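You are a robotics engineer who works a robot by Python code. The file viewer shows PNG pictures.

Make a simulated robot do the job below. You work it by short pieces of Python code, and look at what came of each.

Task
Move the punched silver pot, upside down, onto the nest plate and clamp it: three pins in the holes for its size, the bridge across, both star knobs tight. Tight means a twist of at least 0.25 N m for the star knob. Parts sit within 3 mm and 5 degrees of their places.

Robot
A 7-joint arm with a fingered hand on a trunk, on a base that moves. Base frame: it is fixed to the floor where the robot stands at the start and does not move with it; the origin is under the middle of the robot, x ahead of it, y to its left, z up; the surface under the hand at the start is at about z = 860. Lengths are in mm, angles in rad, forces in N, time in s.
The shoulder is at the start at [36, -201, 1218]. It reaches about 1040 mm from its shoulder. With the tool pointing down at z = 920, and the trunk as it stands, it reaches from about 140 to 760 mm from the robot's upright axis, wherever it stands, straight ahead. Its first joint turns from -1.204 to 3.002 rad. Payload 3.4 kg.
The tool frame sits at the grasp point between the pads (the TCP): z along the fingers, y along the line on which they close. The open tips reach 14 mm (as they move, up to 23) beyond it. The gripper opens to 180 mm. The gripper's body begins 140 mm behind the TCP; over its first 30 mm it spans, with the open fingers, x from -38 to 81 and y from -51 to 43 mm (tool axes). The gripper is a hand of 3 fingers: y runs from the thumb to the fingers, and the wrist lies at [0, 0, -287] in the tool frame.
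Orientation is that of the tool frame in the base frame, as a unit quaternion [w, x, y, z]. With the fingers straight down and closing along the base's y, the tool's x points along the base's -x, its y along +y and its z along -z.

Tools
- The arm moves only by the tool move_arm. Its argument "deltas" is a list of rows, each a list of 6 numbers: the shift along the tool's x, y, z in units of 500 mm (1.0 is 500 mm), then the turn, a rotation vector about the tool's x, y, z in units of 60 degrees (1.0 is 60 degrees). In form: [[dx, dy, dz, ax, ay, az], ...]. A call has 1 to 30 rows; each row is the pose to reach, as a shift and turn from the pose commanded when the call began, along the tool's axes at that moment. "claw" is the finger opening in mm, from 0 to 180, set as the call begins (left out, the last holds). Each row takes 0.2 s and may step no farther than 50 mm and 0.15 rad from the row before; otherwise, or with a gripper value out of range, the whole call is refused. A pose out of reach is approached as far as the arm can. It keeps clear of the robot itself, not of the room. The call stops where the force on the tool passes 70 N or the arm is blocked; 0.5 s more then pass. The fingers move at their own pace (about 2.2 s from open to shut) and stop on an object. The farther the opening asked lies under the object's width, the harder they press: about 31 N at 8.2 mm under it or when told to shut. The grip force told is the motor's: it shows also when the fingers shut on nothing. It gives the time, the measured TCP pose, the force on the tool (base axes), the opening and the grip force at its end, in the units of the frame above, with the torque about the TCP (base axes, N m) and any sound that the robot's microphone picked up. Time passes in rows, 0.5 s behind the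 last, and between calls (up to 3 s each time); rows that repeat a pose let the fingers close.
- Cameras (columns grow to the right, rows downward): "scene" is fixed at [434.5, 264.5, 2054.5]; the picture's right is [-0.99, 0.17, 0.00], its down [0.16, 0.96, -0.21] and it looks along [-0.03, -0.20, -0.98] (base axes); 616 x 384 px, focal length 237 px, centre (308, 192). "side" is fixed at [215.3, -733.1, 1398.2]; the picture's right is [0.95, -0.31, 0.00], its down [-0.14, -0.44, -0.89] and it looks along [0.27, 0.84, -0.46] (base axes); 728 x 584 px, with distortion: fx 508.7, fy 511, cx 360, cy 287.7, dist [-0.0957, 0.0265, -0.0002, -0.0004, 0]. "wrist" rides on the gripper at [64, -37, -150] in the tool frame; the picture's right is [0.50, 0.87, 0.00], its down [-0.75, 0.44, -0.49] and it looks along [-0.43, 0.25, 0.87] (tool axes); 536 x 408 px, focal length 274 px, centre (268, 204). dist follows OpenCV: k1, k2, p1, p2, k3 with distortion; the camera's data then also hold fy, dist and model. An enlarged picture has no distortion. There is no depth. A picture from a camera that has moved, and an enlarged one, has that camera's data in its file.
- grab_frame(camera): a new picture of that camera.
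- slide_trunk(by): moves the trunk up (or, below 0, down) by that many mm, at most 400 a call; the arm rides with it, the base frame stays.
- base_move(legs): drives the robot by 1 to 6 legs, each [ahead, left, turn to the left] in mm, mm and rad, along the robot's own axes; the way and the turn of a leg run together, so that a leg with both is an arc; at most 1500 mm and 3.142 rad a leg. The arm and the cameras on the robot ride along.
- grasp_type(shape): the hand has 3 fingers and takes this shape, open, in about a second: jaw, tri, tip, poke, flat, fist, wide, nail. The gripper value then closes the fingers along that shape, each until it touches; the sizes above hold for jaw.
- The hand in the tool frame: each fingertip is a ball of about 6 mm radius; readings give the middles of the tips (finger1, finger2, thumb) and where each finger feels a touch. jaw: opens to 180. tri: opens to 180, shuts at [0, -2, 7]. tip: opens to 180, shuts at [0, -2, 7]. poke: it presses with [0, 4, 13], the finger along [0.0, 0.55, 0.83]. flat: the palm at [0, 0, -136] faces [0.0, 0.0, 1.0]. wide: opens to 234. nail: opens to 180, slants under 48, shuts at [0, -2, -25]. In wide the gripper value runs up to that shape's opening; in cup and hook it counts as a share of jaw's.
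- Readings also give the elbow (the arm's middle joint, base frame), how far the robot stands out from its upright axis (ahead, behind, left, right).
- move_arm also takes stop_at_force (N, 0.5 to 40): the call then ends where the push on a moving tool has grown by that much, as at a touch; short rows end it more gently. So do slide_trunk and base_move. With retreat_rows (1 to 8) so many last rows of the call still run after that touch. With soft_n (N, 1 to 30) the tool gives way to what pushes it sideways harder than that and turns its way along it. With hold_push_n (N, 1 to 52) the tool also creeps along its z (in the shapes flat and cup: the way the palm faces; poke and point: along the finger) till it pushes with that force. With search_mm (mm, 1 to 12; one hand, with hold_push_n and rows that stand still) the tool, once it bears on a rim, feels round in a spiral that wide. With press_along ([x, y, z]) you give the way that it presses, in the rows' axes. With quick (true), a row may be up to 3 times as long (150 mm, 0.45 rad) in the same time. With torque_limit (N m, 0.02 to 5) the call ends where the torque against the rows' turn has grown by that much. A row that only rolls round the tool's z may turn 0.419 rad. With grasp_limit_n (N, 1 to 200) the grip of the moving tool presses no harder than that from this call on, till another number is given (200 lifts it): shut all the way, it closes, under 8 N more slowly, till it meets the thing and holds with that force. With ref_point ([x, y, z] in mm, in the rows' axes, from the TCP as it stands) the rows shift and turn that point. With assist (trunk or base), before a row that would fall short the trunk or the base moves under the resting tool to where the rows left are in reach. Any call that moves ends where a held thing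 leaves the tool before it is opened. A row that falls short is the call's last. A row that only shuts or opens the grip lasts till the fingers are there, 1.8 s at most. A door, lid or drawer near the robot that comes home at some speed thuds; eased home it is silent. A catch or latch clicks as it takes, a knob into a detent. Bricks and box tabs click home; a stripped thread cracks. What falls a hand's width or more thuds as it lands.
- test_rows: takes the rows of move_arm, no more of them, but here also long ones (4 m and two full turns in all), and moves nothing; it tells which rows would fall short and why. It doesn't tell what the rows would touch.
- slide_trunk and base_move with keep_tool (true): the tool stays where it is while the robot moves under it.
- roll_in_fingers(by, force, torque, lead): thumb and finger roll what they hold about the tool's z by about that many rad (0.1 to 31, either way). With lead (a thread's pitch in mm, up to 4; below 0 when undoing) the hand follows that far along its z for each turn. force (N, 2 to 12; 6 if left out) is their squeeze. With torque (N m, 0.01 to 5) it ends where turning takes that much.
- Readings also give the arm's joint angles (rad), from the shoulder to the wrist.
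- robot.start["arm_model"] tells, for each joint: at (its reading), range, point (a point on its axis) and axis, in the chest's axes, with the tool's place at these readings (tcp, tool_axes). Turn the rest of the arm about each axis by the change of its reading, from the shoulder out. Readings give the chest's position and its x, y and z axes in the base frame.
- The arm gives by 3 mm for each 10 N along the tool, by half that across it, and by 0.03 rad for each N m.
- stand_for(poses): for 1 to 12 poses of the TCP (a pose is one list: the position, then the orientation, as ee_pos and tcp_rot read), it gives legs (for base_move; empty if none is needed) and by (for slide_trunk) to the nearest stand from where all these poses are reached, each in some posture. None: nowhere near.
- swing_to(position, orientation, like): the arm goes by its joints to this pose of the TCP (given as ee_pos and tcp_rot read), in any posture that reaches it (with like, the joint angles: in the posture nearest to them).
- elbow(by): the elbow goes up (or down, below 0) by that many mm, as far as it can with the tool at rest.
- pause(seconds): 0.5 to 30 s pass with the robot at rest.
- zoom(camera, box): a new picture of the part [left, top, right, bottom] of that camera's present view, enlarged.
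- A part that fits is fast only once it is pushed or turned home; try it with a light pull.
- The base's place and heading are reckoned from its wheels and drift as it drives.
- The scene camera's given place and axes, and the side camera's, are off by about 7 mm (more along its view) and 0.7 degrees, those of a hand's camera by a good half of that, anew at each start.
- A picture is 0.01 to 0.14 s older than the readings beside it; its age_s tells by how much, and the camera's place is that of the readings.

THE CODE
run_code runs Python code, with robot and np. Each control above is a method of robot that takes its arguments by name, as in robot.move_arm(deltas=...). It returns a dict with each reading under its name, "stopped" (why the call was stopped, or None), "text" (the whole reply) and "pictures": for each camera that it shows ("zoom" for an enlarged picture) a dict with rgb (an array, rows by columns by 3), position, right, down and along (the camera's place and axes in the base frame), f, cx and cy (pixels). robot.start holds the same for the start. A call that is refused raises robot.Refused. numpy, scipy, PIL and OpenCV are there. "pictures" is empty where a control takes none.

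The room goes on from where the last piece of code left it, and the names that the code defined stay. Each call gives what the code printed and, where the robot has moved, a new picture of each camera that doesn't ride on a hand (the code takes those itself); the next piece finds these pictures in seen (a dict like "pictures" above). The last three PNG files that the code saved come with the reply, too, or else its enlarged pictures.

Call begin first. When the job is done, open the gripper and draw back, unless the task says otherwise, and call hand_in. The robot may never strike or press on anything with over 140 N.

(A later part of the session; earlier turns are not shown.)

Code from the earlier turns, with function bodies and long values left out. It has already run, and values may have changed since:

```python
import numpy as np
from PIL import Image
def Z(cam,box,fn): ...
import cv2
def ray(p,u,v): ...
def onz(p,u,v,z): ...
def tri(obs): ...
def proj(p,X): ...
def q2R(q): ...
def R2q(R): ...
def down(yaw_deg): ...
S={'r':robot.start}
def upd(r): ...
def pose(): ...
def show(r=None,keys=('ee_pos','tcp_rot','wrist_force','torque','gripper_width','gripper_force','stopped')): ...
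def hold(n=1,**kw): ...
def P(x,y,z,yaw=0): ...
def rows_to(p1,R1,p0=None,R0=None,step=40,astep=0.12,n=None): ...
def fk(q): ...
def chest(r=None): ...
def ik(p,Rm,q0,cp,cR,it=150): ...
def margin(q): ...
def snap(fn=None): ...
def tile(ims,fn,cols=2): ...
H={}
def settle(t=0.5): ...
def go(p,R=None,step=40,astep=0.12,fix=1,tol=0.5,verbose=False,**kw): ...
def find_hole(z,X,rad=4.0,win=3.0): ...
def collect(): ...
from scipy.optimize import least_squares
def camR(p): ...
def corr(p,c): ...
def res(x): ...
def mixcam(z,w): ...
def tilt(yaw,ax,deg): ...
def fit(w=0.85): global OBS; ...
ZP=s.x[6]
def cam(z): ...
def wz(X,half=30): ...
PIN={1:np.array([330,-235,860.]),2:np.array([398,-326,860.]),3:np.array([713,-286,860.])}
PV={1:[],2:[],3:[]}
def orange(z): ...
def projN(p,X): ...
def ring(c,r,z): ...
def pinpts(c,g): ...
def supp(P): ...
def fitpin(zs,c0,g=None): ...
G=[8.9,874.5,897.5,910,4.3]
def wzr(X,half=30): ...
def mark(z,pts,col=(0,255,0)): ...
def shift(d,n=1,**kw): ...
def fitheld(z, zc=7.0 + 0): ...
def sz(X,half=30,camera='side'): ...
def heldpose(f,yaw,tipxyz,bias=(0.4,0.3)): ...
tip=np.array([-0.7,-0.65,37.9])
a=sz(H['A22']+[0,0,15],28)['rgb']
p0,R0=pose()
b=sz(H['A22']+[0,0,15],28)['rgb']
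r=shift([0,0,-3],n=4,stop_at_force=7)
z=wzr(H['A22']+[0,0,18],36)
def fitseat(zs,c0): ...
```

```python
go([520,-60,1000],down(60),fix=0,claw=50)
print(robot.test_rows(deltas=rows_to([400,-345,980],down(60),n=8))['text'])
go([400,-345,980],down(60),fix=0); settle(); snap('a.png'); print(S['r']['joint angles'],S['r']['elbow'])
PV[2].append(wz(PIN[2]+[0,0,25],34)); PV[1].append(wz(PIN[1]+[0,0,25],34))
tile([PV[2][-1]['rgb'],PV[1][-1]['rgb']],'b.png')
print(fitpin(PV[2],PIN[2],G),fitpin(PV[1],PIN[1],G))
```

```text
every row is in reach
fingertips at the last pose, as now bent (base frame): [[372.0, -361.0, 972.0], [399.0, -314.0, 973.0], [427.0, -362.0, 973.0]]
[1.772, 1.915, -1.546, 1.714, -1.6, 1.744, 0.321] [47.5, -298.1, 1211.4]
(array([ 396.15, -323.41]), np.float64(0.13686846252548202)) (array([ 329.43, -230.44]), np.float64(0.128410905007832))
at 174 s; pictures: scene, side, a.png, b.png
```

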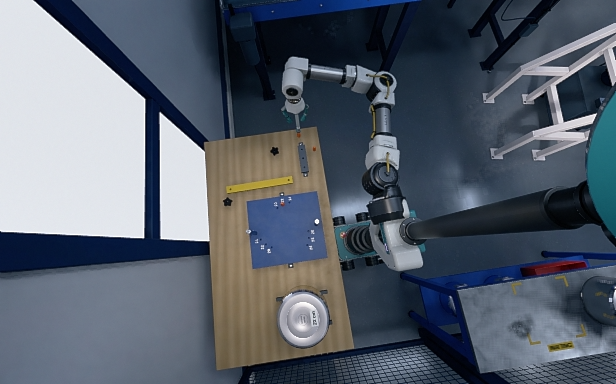

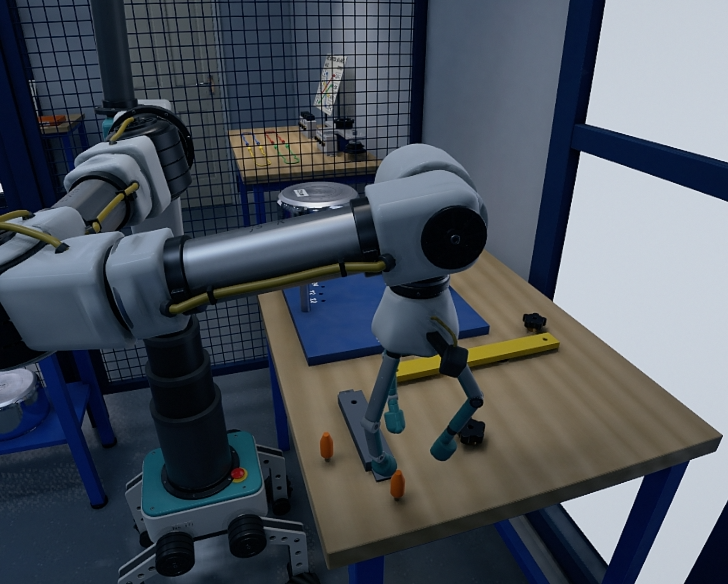

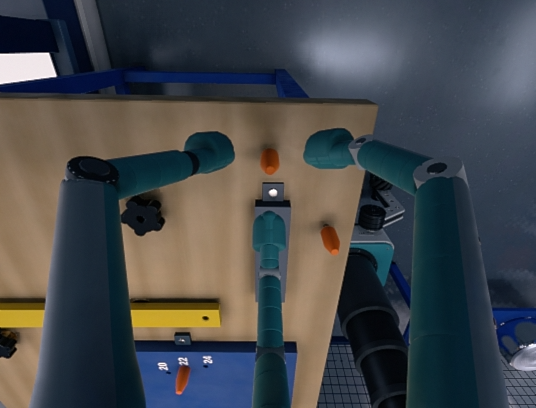

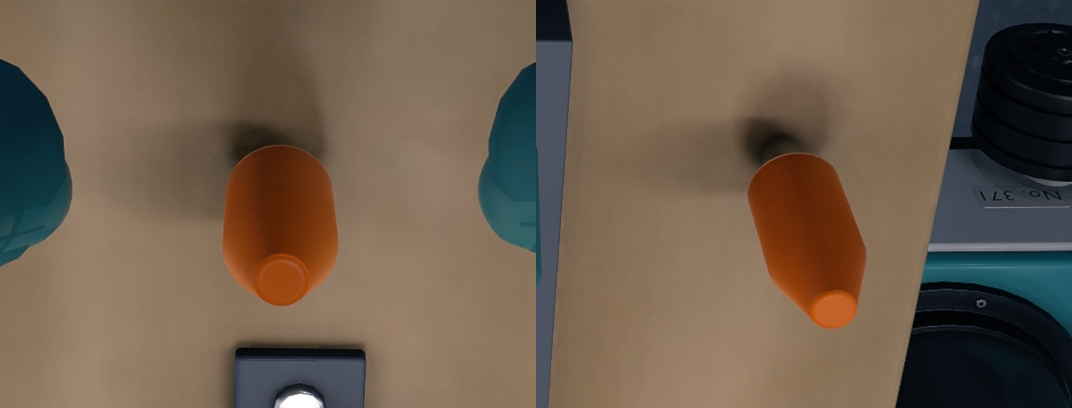

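```python
def pf(f): print({k:v for k,v in f.items() if k!='Rl'})
def pick_pin(c,yaw):
    R=down(yaw)
    go([c[0],c[1],975],R,fix=0,claw=44); go([c[0],c[1],932],R,fix=0); settle(0.5); snap()
    z=wzr(np.r_[c,895],40); c1,e=fitpin([z],c,G); print('pin',c1,e)
    assert e<0.4 and np.linalg.norm(c1-c)<4
    go([c1[0],c1[1],898],R,fix=0,step=9,claw=36,stop_at_force=6); assert not S['r']['stopped']
    for k in range(3):
        snap(); z=wzr(np.r_[c1,895],45); c2,e=fitpin([z],c1,G); p0,R0=pose()
        d=np.r_[c2-p0[:2],898-p0[2]]-R0.apply([-0.2,0,0]); print('off',d,e)
        assert e<0.4 and np.linalg.norm(d)<6
        if np.linalg.norm(d[:2])<0.5 and abs(d[2])<1.2: break
        shift(d*0.8)
    zg=pose()[0][2]
    r=hold(10,claw=0,grasp_limit_n=5); r=hold(4,claw=0,grasp_limit_n=18); print(r['gripper_width'],r['fingertips'],r.get('touch'))
    snap(); z2=wzr(np.r_[c1,895],45); pf(fitheld(z2,zc=pose()[0][2]-891))
    zc=pose()[0][2]-891
    tile([z['rgb'],z2['rgb']],'a.png')
    return zc
zc=pick_pin(np.array([396.15,-323.4]),0); show()
```

```text
pin [ 396.36 -323.24] 0.12872831150017056
off [ 1.93  0.3  -2.  ] 0.16844162858106101
off [ 0.08  0.55 -0.5 ] 0.16255830689683343
off [ 0.04 -0.37 -0.3 ] 0.18001579845492824
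14.3 [[9.4, 6.4, 6.8], [-12.8, 8.5, 7.1], [0.0, -8.9, 6.0]] [[5.7, 5.2, 7.2], [-9.5, 6.5, 7.0], [-1.1, -5.6, 6.2]]
{'c': array([-3.01,  4.54]), 'tilt': array([6.54, 3.78]), 'tip': array([-0.97,  1.01, 38.03]), 'e': np.float64(0.1503968051285298)}
{'ee_pos': [397.1, -322.3, 898.3], 'tcp_rot': [0.001, -0.002, 1.0, -0.002], 'wrist_force': [0.1, 0.2, 0.2], 'torque': [-0.02, 0.0, -0.01], 'gripper_width': 14.3, 'gripper_force': 18.0, 'stopped': None}
at 188 s; pictures: scene, side, a.png
```

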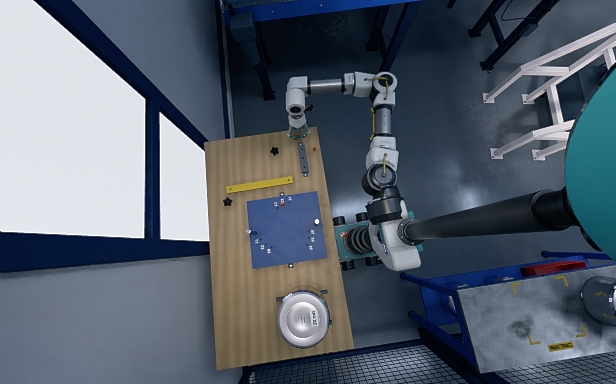

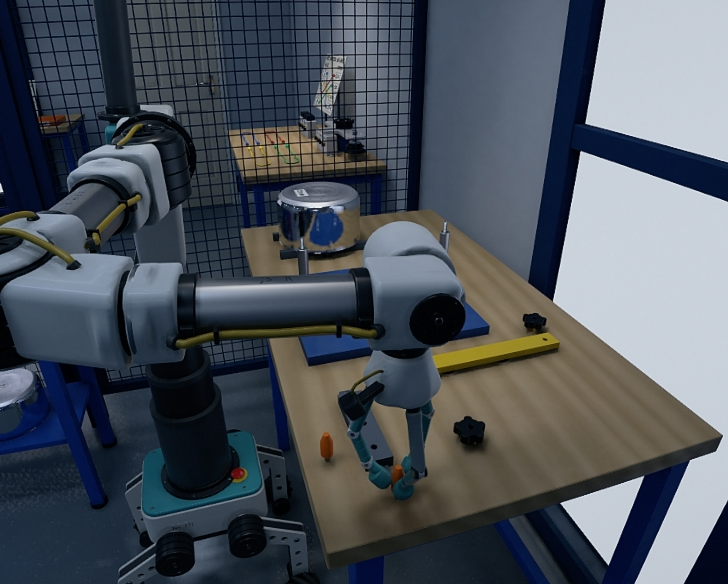

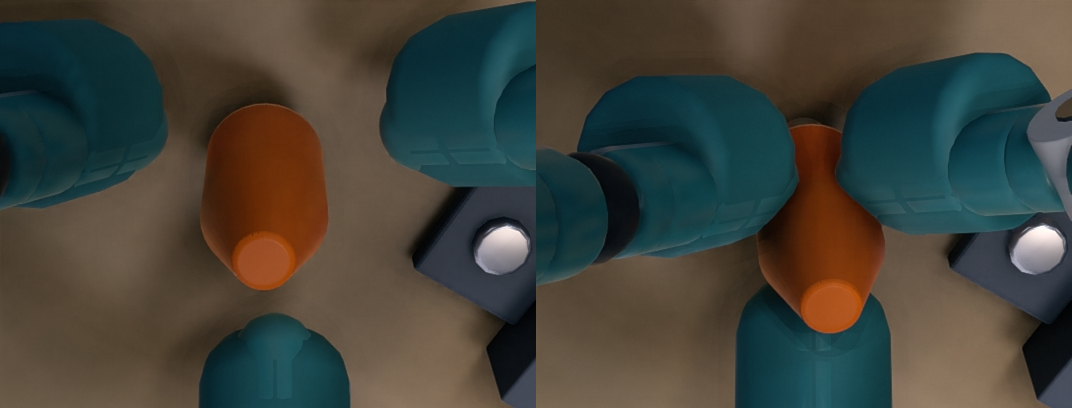

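```python
shift([0,0,70],n=7); snap(); ze=wzr(pose()[0]+[0,0,-3],45); f=fitheld(ze,zc); pf(f); show()
a=sz(pose()[0]+[0,0,-12],35)['rgb']
go([520,-100,1010],down(60),fix=0)
p,R=heldpose(f,135,H['B22']+[0,0,50])
go([520,190,1010],R,fix=0); snap('b.png'); show(); print(S['r']['joint angles'],S['r']['elbow'])
print(robot.test_rows(deltas=rows_to(p,R,n=4))['text'])
tile([a,ze['rgb']],'a.png')
```

```text
{'c': array([-2.87,  4.76]), 'tilt': array([6.21, 3.4 ]), 'tip': array([-1.04,  1.41, 38.06]), 'e': np.float64(0.3288210955441633)}
{'ee_pos': [397.8, -323.5, 967.3], 'tcp_rot': [0.001, -0.002, 1.0, -0.002], 'wrist_force': [1.0, -0.4, 0.6], 'torque': [0.03, -0.05, -0.01], 'gripper_width': 14.2, 'gripper_force': 18.2, 'stopped': None}
{'ee_pos': [519.3, 188.4, 1008.9], 'tcp_rot': [0.038, 0.922, -0.383, -0.043], 'wrist_force': [-0.2, 0.2, 0.1], 'torque': [0.04, 0.01, 0.01], 'gripper_width': 14.1, 'gripper_force': 18.1, 'stopped': None}
[1.707, 0.672, -1.47, 1.911, -1.368, 1.763, 0.482] [468.9, -142.5, 1243.3]
every row is in reach
fingertips at the last pose, as now bent (base frame): [[443.0, 208.0, 959.0], [427.0, 222.0, 962.0], [448.0, 226.0, 959.0]]
at 196 s; pictures: scene, side, b.png, a.png
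```

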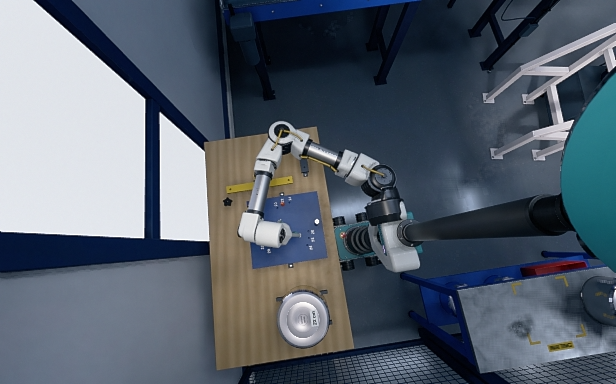

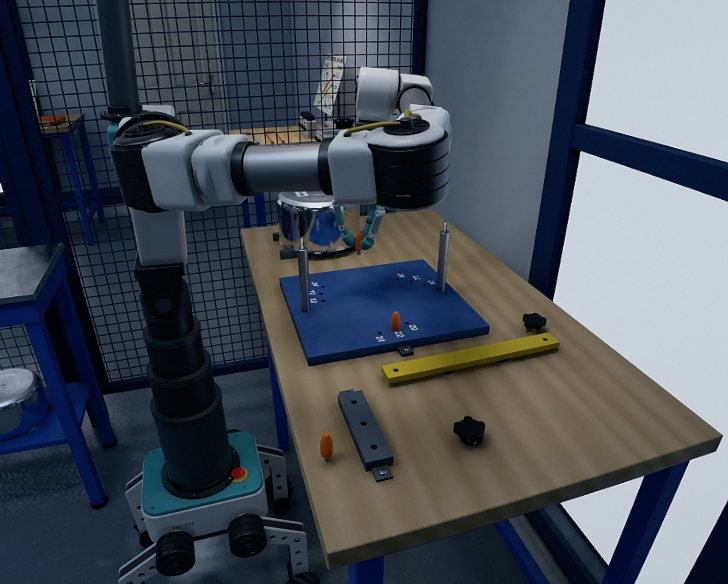

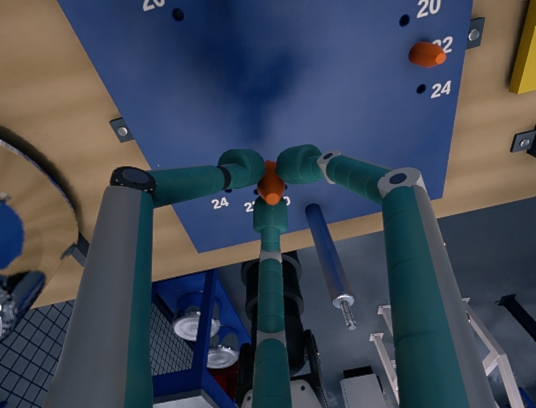

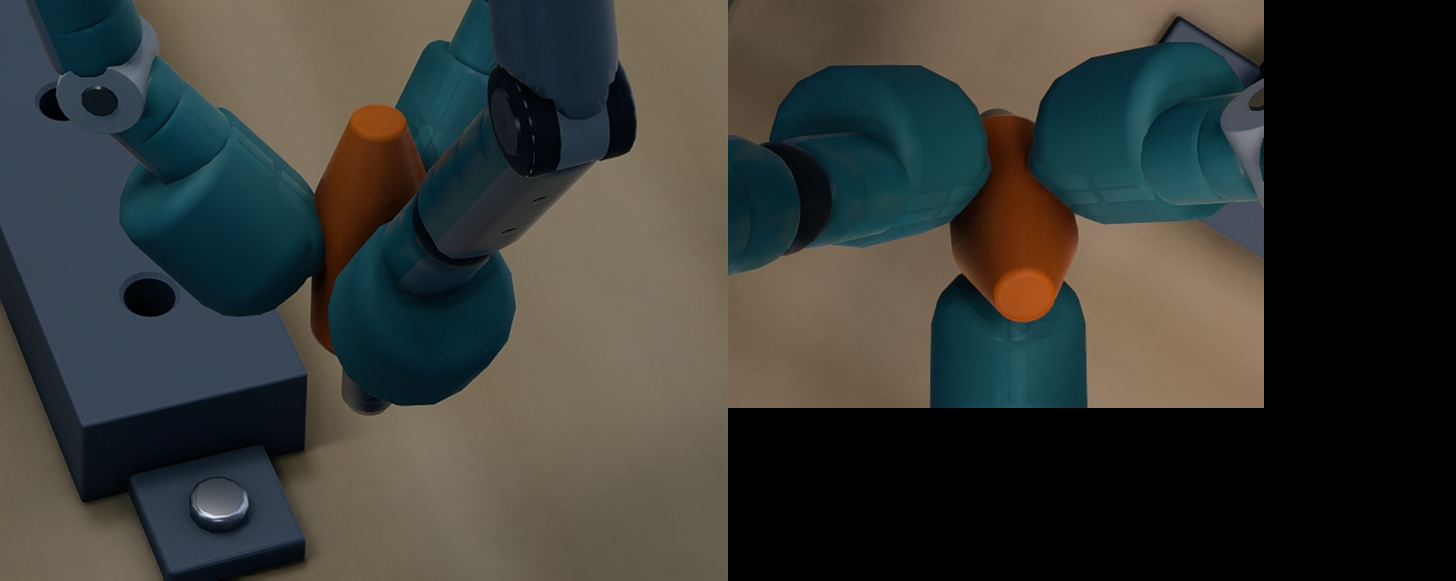

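```python
def over_hole(g,f,yaw,zc):
    p,R=heldpose(f,yaw,H[g+'22']+[0,0,45])
    go(p,R,fix=1,step=20,stop_at_force=8); snap(); show()
    z=wzr(H[g+'22'],55); ze=wzr(pose()[0]+[0,0,-3],45); f2=fitheld(ze,zc); pf(f2)
    offs=[]
    for n in (g+'20',g+'22',g+'24'):
        h=find_hole(z,H[n],win=1.8); o=h and onz(z,h[0],h[1],ZP)-H[n]; print(n,o)
        if h: offs.append(o)
    tile([mark(z,np.vstack([ring(H[g+s_],4.2,ZP) for s_ in ('20','22','24')])),ze['rgb']],'a.png')
    return f2,offs
f2,offs=over_hole('B',f,135,zc)
```

```text
{'ee_pos': [440.7, 218.6, 959.0], 'tcp_rot': [0.035, 0.923, -0.381, -0.046], 'wrist_force': [-0.1, -0.7, -0.1], 'torque': [0.0, -0.01, 0.01], 'gripper_width': 13.5, 'gripper_force': 18.0, 'stopped': None}
{'c': array([-2.99,  4.55]), 'tilt': array([3.16, 1.73]), 'tip': array([-2.06,  2.84, 38.24]), 'e': np.float64(0.6007072774282225)}
B20 [-1.03 -1.63  0.  ]
B22 [-0.99 -1.68  0.  ]
B24 [-0.87 -1.75  0.  ]
at 203 s; pictures: scene, side, a.png
```

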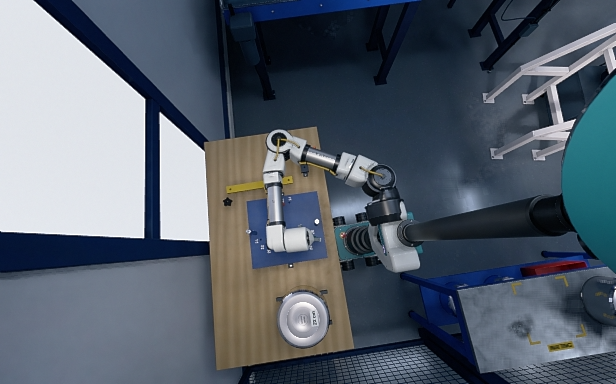

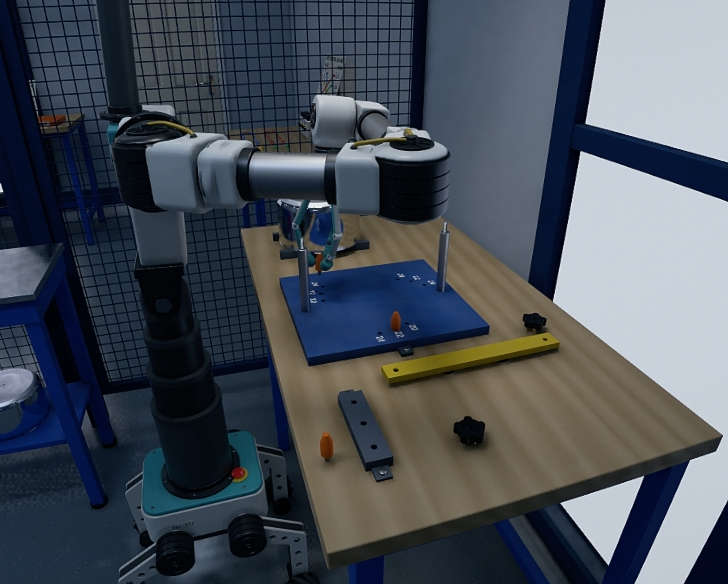

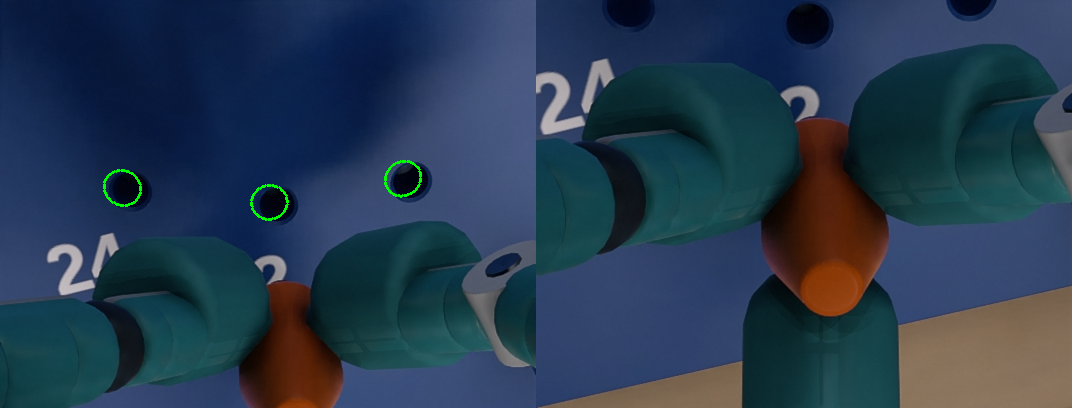

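```python
def orange(z):
    g=z['rgb'].astype(float); R,G_,B=g[...,0],g[...,1],g[...,2]
    m=((R>1.55*G_)&(R>1.15*B)&(R>25)).astype(np.uint8)
    m=cv2.morphologyEx(m,cv2.MORPH_OPEN,np.ones((3,3),np.uint8))
    n,l,st,c=cv2.connectedComponentsWithStats(m)
    k=1+np.argmax(st[1:,4]); ys,xs=np.nonzero(l==k)
    return np.c_[xs,ys]+0.5
print(fitpin(PV[2],PIN[2],G))
for k in range(2):
    settle(2); snap(); ze=wzr(pose()[0]+[0,0,-3],45); f2=fitheld(ze,zc); pf(f2)
im=ze['rgb'].copy(); hull=cv2.convexHull(orange(ze).astype(np.int32)); cv2.polylines(im,[hull],True,(0,255,0),1)
zs_=sz(pose()[0]+[0,0,-25],28); 
P0=pose()[0]
tile([im,mark(zs_,np.c_[np.full(60,P0[0]+25),np.full(60,P0[1]),np.linspace(880,980,60)])],'a.png')
```

```text
(array([ 396.17, -323.41]), np.float64(0.11641831012390287))
{'c': array([-3.  ,  4.41]), 'tilt': array([3.65, 1.9 ]), 'tip': array([-1.97,  2.44, 38.22]), 'e': np.float64(0.10575726342519581)}
{'c': array([-3.  ,  4.42]), 'tilt': array([3.62, 1.95]), 'tip': array([-1.95,  2.46, 38.22]), 'e': np.float64(0.10170849965947118)}
at 208 s; pictures: scene, side, a.png
```

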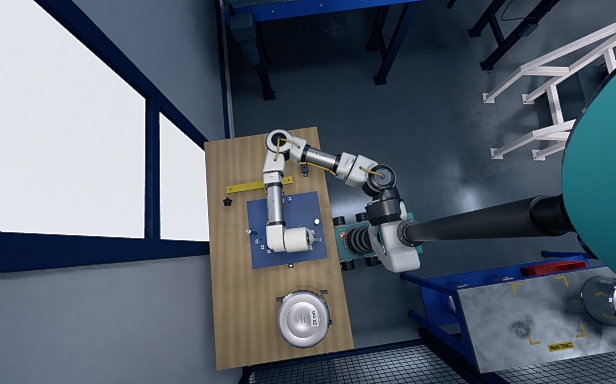

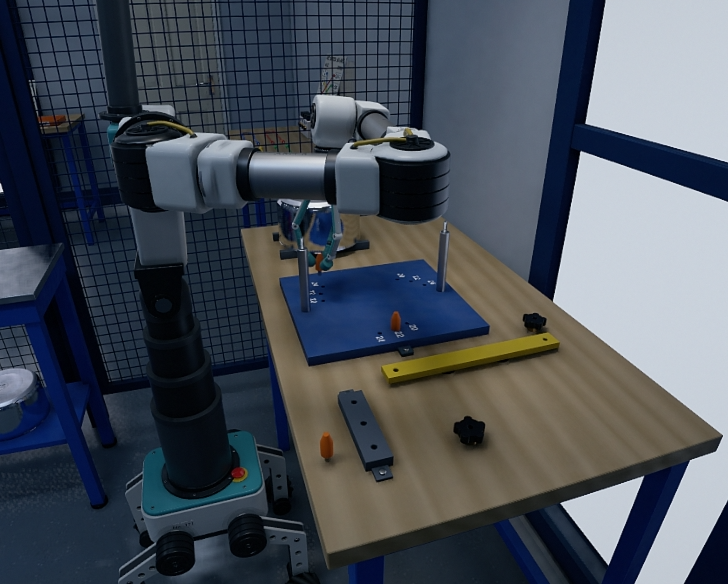

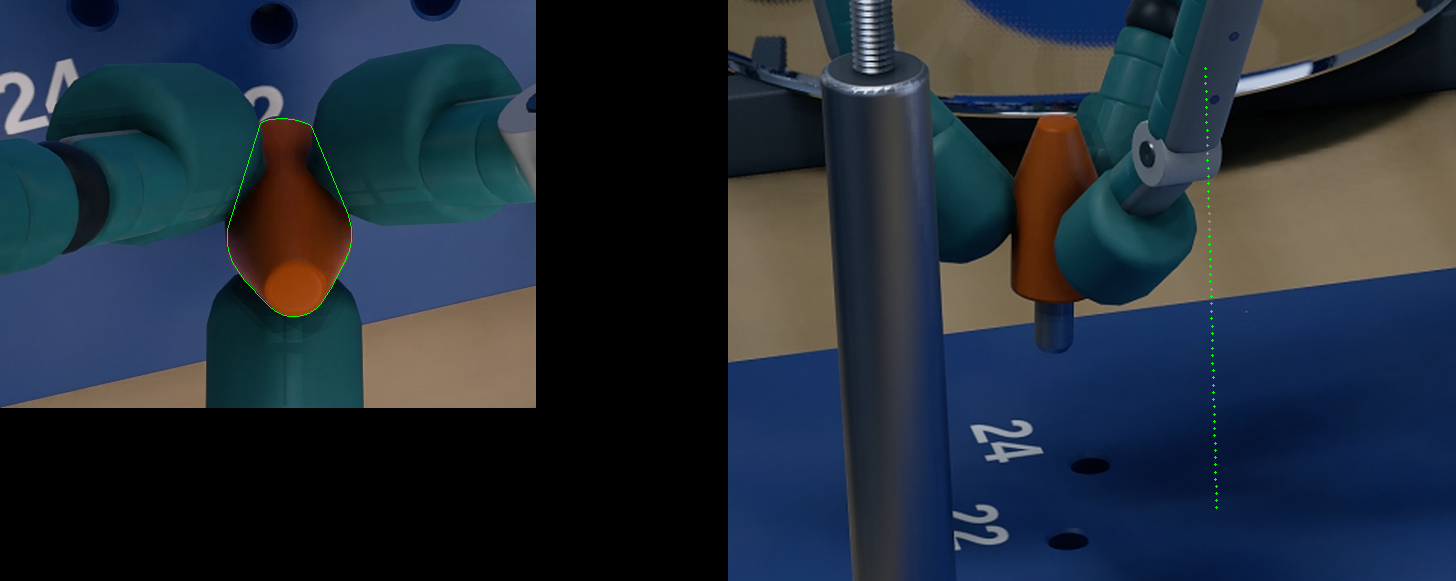

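```python
f2,offs=over_hole('B',f2,135,zc)
def lower_to(g,f,offs,h=3):
    tip=f['tip']; tgt=H[g+'22']+np.mean(offs,0)*0.7+[0,0,h]
    p0,R0=pose(); d=tgt-(p0+R0.apply(tip)); shift(d,n=5); settle(0.7)
    p0,R0=pose(); e=p0+R0.apply(tip)-tgt; print('tip err',e)
    if np.linalg.norm(e[:2])>0.8:
        shift([-0.7*e[0],-0.7*e[1],0]); settle(0.7); p0,R0=pose(); print('tip err',p0+R0.apply(tip)-tgt)
    Image.fromarray(sz(H[g+'22']+[0,0,15],24)['rgb']).save('b.png')
lower_to('B',f2,offs,4)
```

```text
{'ee_pos': [441.3, 219.4, 961.6], 'tcp_rot': [0.02, 0.923, -0.383, -0.024], 'wrist_force': [0.6, -0.6, -0.7], 'torque': [-0.01, 0.0, -0.02], 'gripper_width': 13.6, 'gripper_force': 18.6, 'stopped': None}
{'c': array([-3.  ,  4.51]), 'tilt': array([3.8, 1.9]), 'tip': array([-1.98,  2.45, 38.21]), 'e': np.float64(0.09945662489509784)}
B20 [-1.82 -1.79  0.  ]
B22 [-1.67 -1.69  0.  ]
B24 [-1.6  -1.63  0.  ]
tip err [ 1.68 -1.88  0.31]
tip err [ 0.58 -0.08  0.01]
at 216 s; pictures: scene, side, a.png, b.png
```

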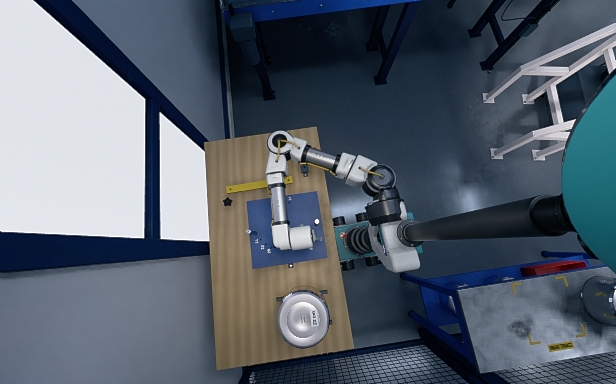

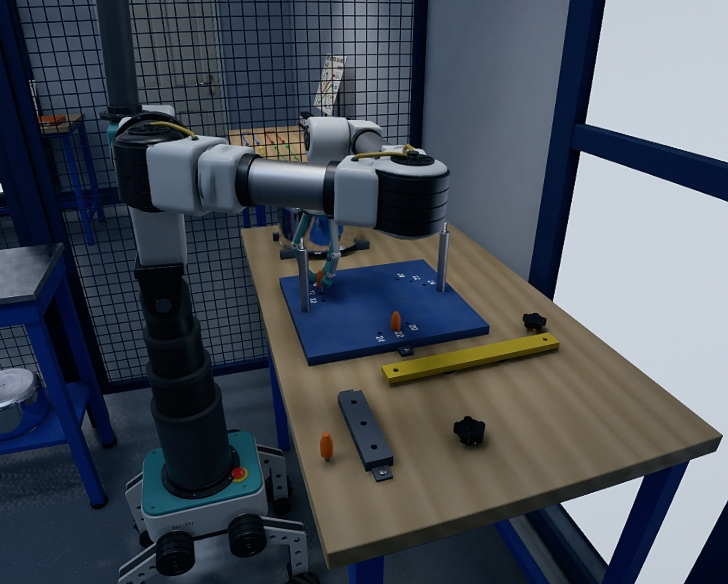

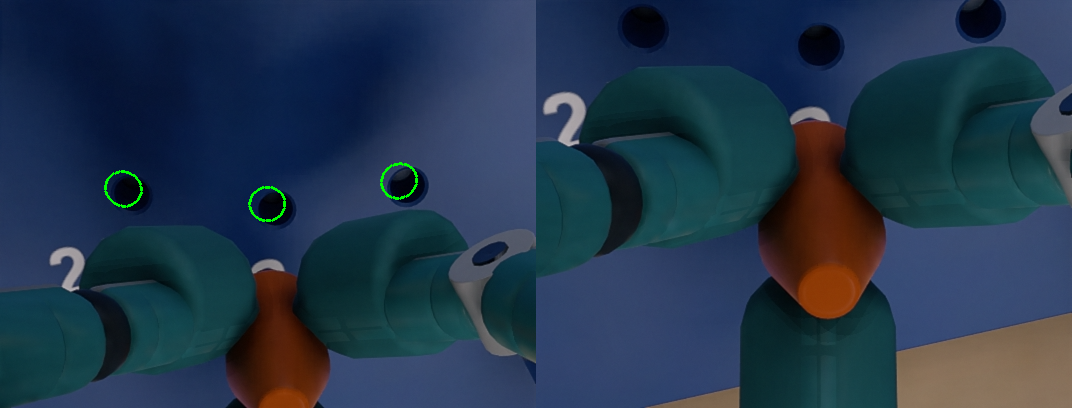

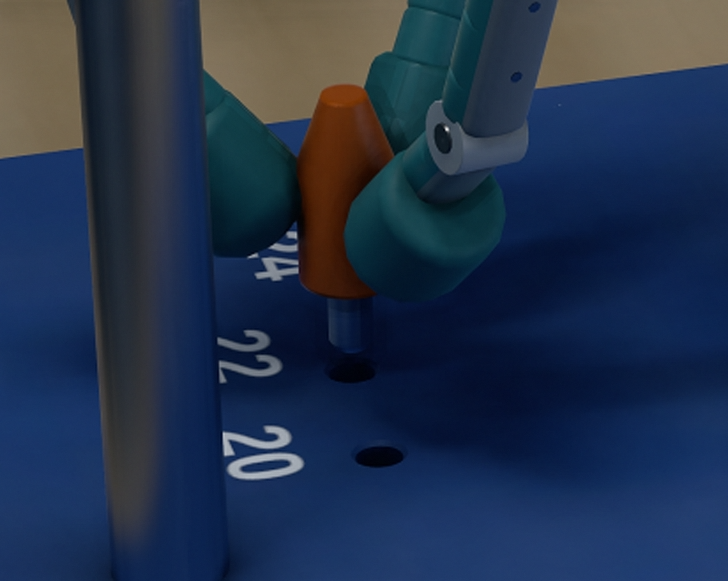

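```python
def tipnow(g,f): p0,R0=pose(); return p0+R0.apply(f['tip'])-H[g+'22']
r=shift([0,0,-14],n=10,stop_at_force=5); show(); print('tip',tipnow('B',f2))
Image.fromarray(sz(H['B22']+[0,0,15],24)['rgb']).save('b.png')
```

```text
{'ee_pos': [441.8, 214.8, 908.2], 'tcp_rot': [0.021, 0.923, -0.383, -0.025], 'wrist_force': [-0.4, 0.1, -0.7], 'torque': [0.04, 0.04, -0.01], 'gripper_width': 14.7, 'gripper_force': 17.9, 'stopped': None}
tip [ 0.29 -3.21 -9.08]
at 219 s; pictures: scene, side, b.png
```

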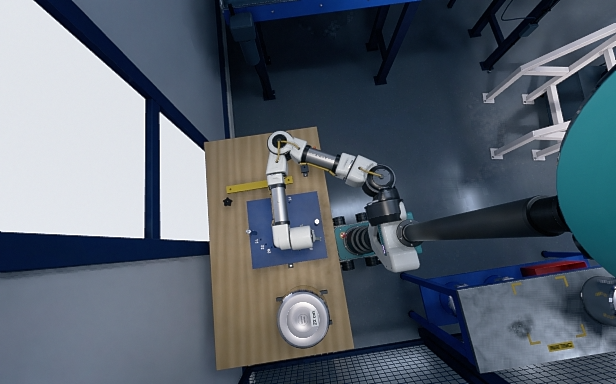

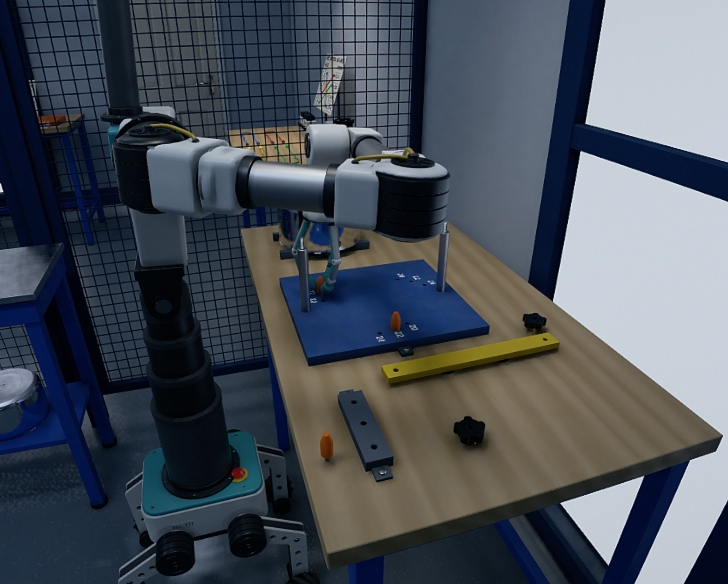

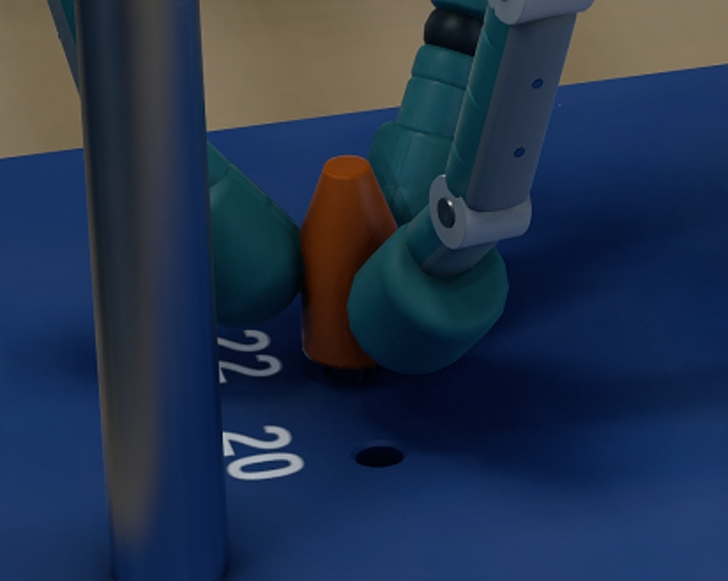

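```python
r=shift([0,0,-10],n=10,stop_at_force=7); show(); print('tip',tipnow('B',f2))
Image.fromarray(sz(H['B22']+[0,0,15],24)['rgb']).save('a.png')
shift([0,0,0.7]); hold(4,claw=36); show(); shift([0,0,50],n=4); snap(); z=wzr(H['B22']+[0,0,18],36)
tile([z['rgb'],sz(H['B22']+[0,0,15],24)['rgb']],'b.png')
```

```text
{'ee_pos': [440.3, 218.0, 903.1], 'tcp_rot': [0.02, 0.923, -0.382, -0.024], 'wrist_force': [0.0, -0.4, 2.1], 'torque': [-0.03, 0.03, 0.02], 'gripper_width': 14.2, 'gripper_force': 18.1, 'stopped': "stopped in row 10: the force on the tool changed by as much as was asked; the commanded pose now lies on the row's line, as far along as the tool got"}
tip [ -1.11   0.02 -14.19]
{'ee_pos': [439.7, 215.7, 903.2], 'tcp_rot': [0.02, 0.923, -0.382, -0.024], 'wrist_force': [0.1, 0.3, 0.5], 'torque': [-0.01, 0.0, 0.0], 'gripper_width': 35.8, 'gripper_force': 0.1, 'stopped': None}
at 226 s; pictures: scene, side, a.png, b.png
```

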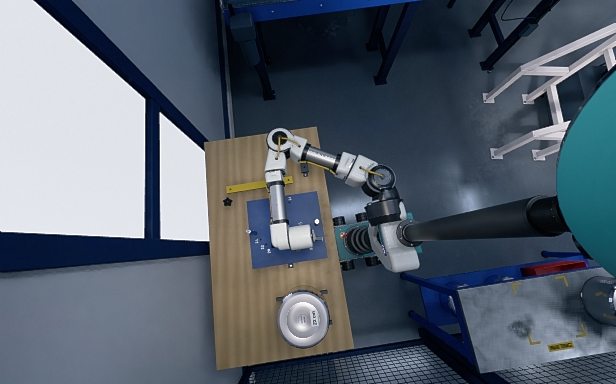

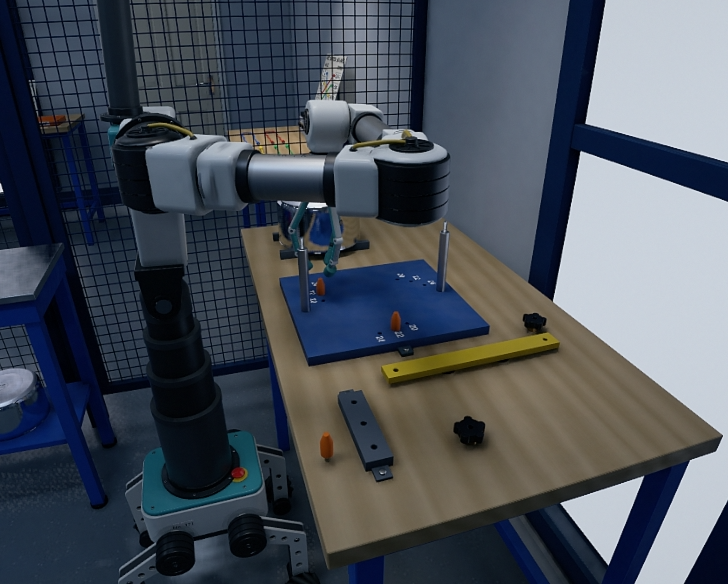

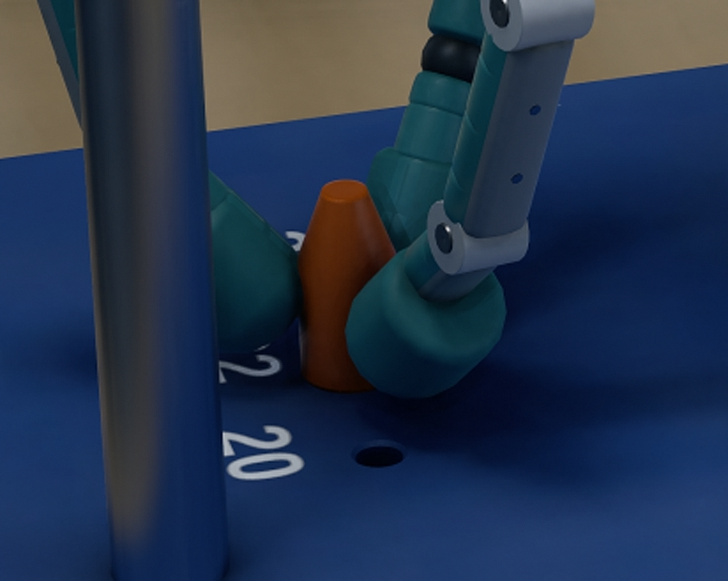

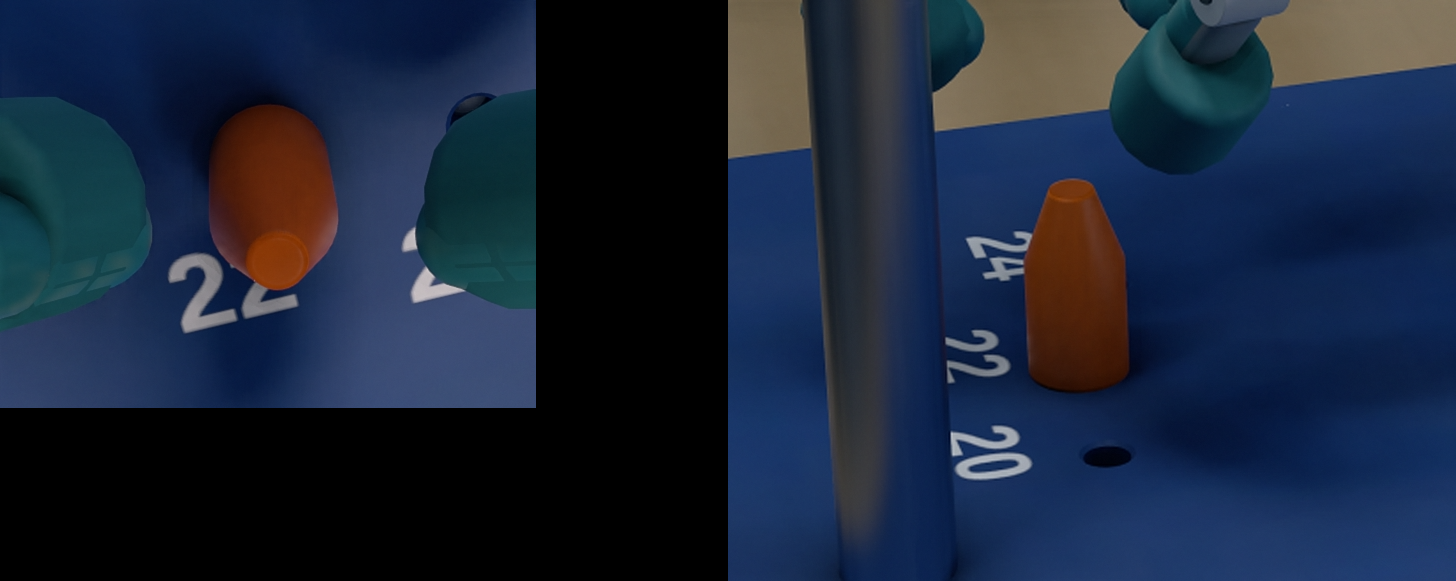

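```python
shift([0,0,50],n=3)
go([520,190,1010],down(100),fix=0); go([500,-100,1010],down(30),fix=0)
print(robot.test_rows(deltas=rows_to([329,-230,975],down(30),n=6))['text'])
zc=pick_pin(np.array([329.43,-230.44]),30); show(); print(S['r']['joint angles'])
```

```text
every row is in reach
fingertips at the last pose, as now bent (base frame): [[304.0, -227.0, 968.0], [340.0, -206.0, 968.0], [341.0, -248.0, 967.0]]
pin [ 329.19 -229.75] 0.10460491437413272
off [-0.42  0.8   0.5 ] 0.11586720150574108
off [ 0.06  0.76 -0.3 ] 0.13289619895160434
off [ 0.32 -0.32  0.2 ] 0.13753283210636064
15.1 [[11.8, 8.6, 5.2], [-9.6, 6.3, 6.3], [-0.1, -10.8, 5.8]] [[9.3, 5.7, 5.1], [-7.2, 4.9, 6.2], [0.2, -6.2, 6.5]]
{'c': array([1.1 , 2.69]), 'tilt': array([ 3.86, -1.53]), 'tip': array([ 0.28,  0.6 , 37.62]), 'e': np.float64(0.2611183545234998)}
{'ee_pos': [328.2, -230.0, 897.7], 'tcp_rot': [-0.001, -0.258, 0.966, -0.002], 'wrist_force': [-0.3, -0.1, -0.6], 'torque': [-0.04, -0.03, -0.05], 'gripper_width': 15.2, 'gripper_force': 18.1, 'stopped': None}
[1.621, 2.128, -1.599, 2.168, -1.599, 1.536, 1.091]
at 246 s; pictures: scene, side, a.png
```

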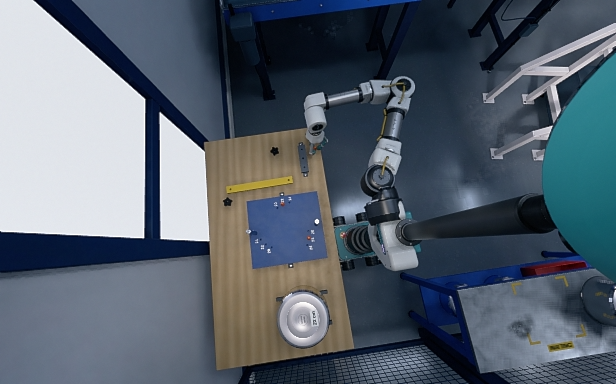

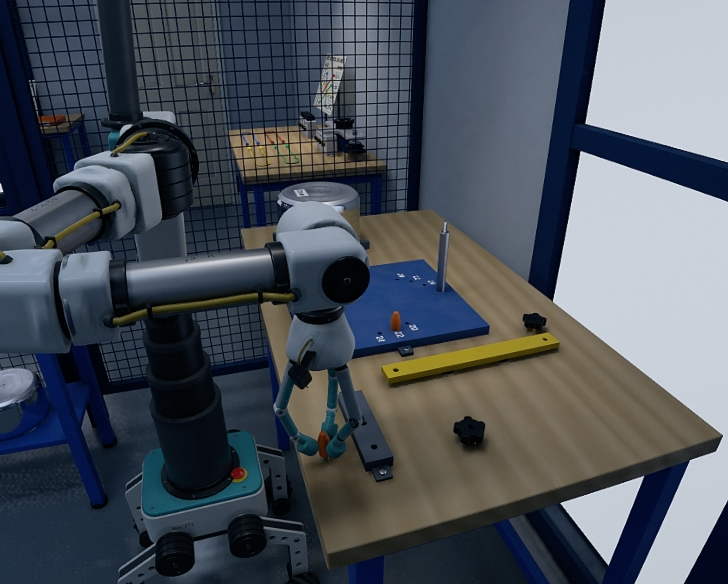

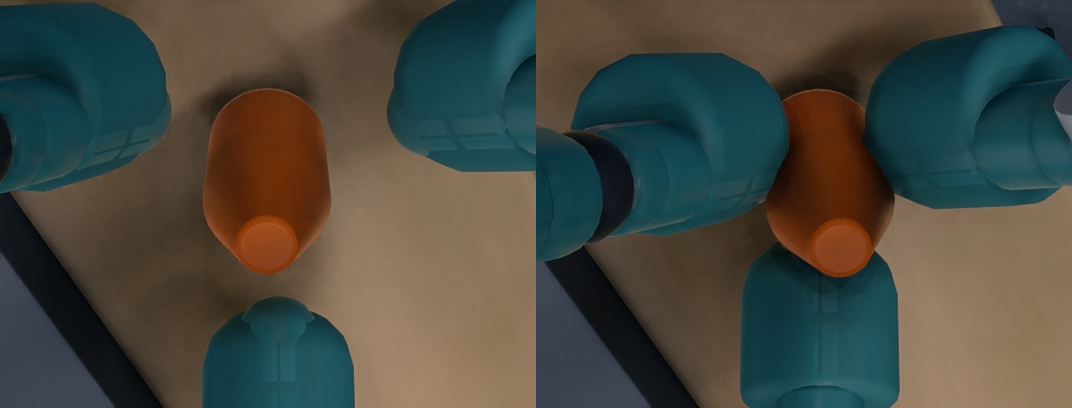

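```python
shift([0,0,80],n=7); go([500,-100,1010],down(90),fix=0); go([540,60,1010],down(160),fix=0); go([560,200,1010],down(205),fix=0)
settle(2); snap('b.png'); ze=wzr(pose()[0]+[0,0,-3],45); f=fitheld(ze,zc); pf(f); show(); print(S['r']['joint angles'])
f2,offs=over_hole('C',f,205,zc)
```

```text
{'c': array([1.13, 1.74]), 'tilt': array([ 1.75, -0.58]), 'tip': array([ 0.82,  0.79, 37.68]), 'e': np.float64(0.12743064286186012)}
{'ee_pos': [559.8, 196.6, 1008.5], 'tcp_rot': [-0.001, 0.976, 0.216, 0.001], 'wrist_force': [-0.4, 0.0, -1.3], 'torque': [-0.02, -0.02, 0.01], 'gripper_width': 15.1, 'gripper_force': 12.8, 'stopped': None}
[1.693, 0.665, -1.396, 1.881, -1.464, 1.758, -0.773]
{'ee_pos': [643.3, 210.7, 961.7], 'tcp_rot': [0.012, 0.976, 0.216, 0.009], 'wrist_force': [-0.3, 0.1, 0.2], 'torque': [0.0, 0.02, -0.01], 'gripper_width': 15.6, 'gripper_force': 12.6, 'stopped': None}
{'c': array([1.08, 1.82]), 'tilt': array([ 1.87, -0.68]), 'tip': array([ 0.71,  0.81, 37.68]), 'e': np.float64(0.19046855980692068)}
C20 None
C22 [-0.3  -0.92  0.  ]
C24 None
at 264 s; pictures: scene, side, b.png, a.png
```

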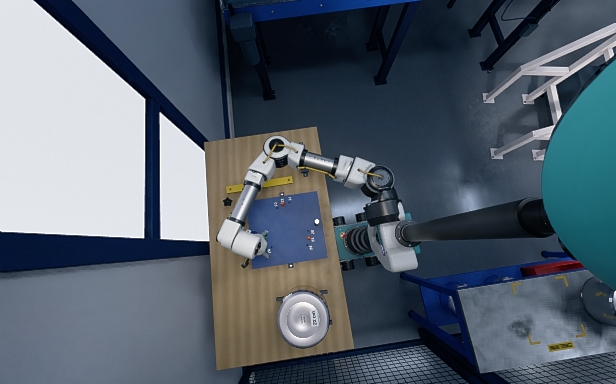

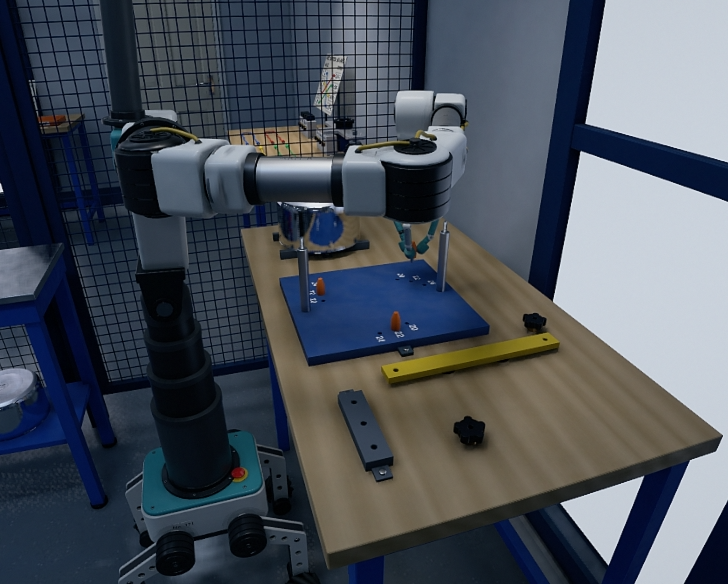

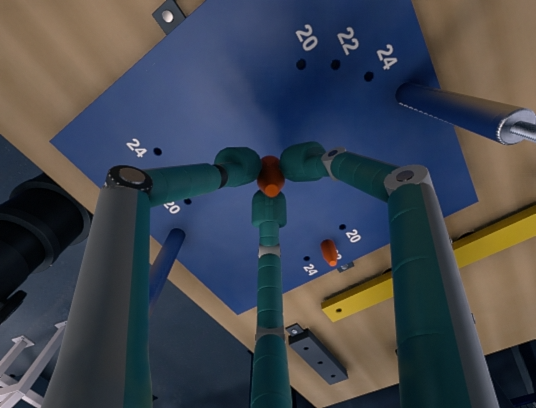

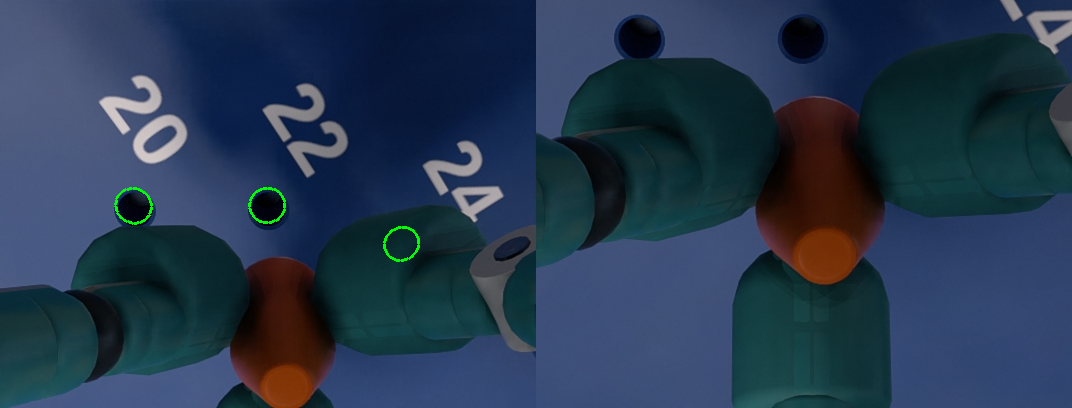

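```python
lower_to('C',f2,offs,4)
a=np.array(Image.open('b.png'))
r=shift([0,0,-14],n=10,stop_at_force=5); show(); print('tip',tipnow('C',f2))
tile([a,sz(H['C22']+[0,0,15],24)['rgb']],'b.png')
```

```text
tip err [-0.28  1.14 -0.28]
tip err [ 0.12  0.04 -0.08]
{'ee_pos': [643.3, 211.3, 905.5], 'tcp_rot': [0.012, 0.976, 0.216, 0.009], 'wrist_force': [-0.5, 0.5, 0.4], 'torque': [-0.01, 0.01, -0.02], 'gripper_width': 15.6, 'gripper_force': 12.4, 'stopped': None}
tip [ -0.39  -0.41 -11.48]
at 270 s; pictures: scene, side, b.png
```

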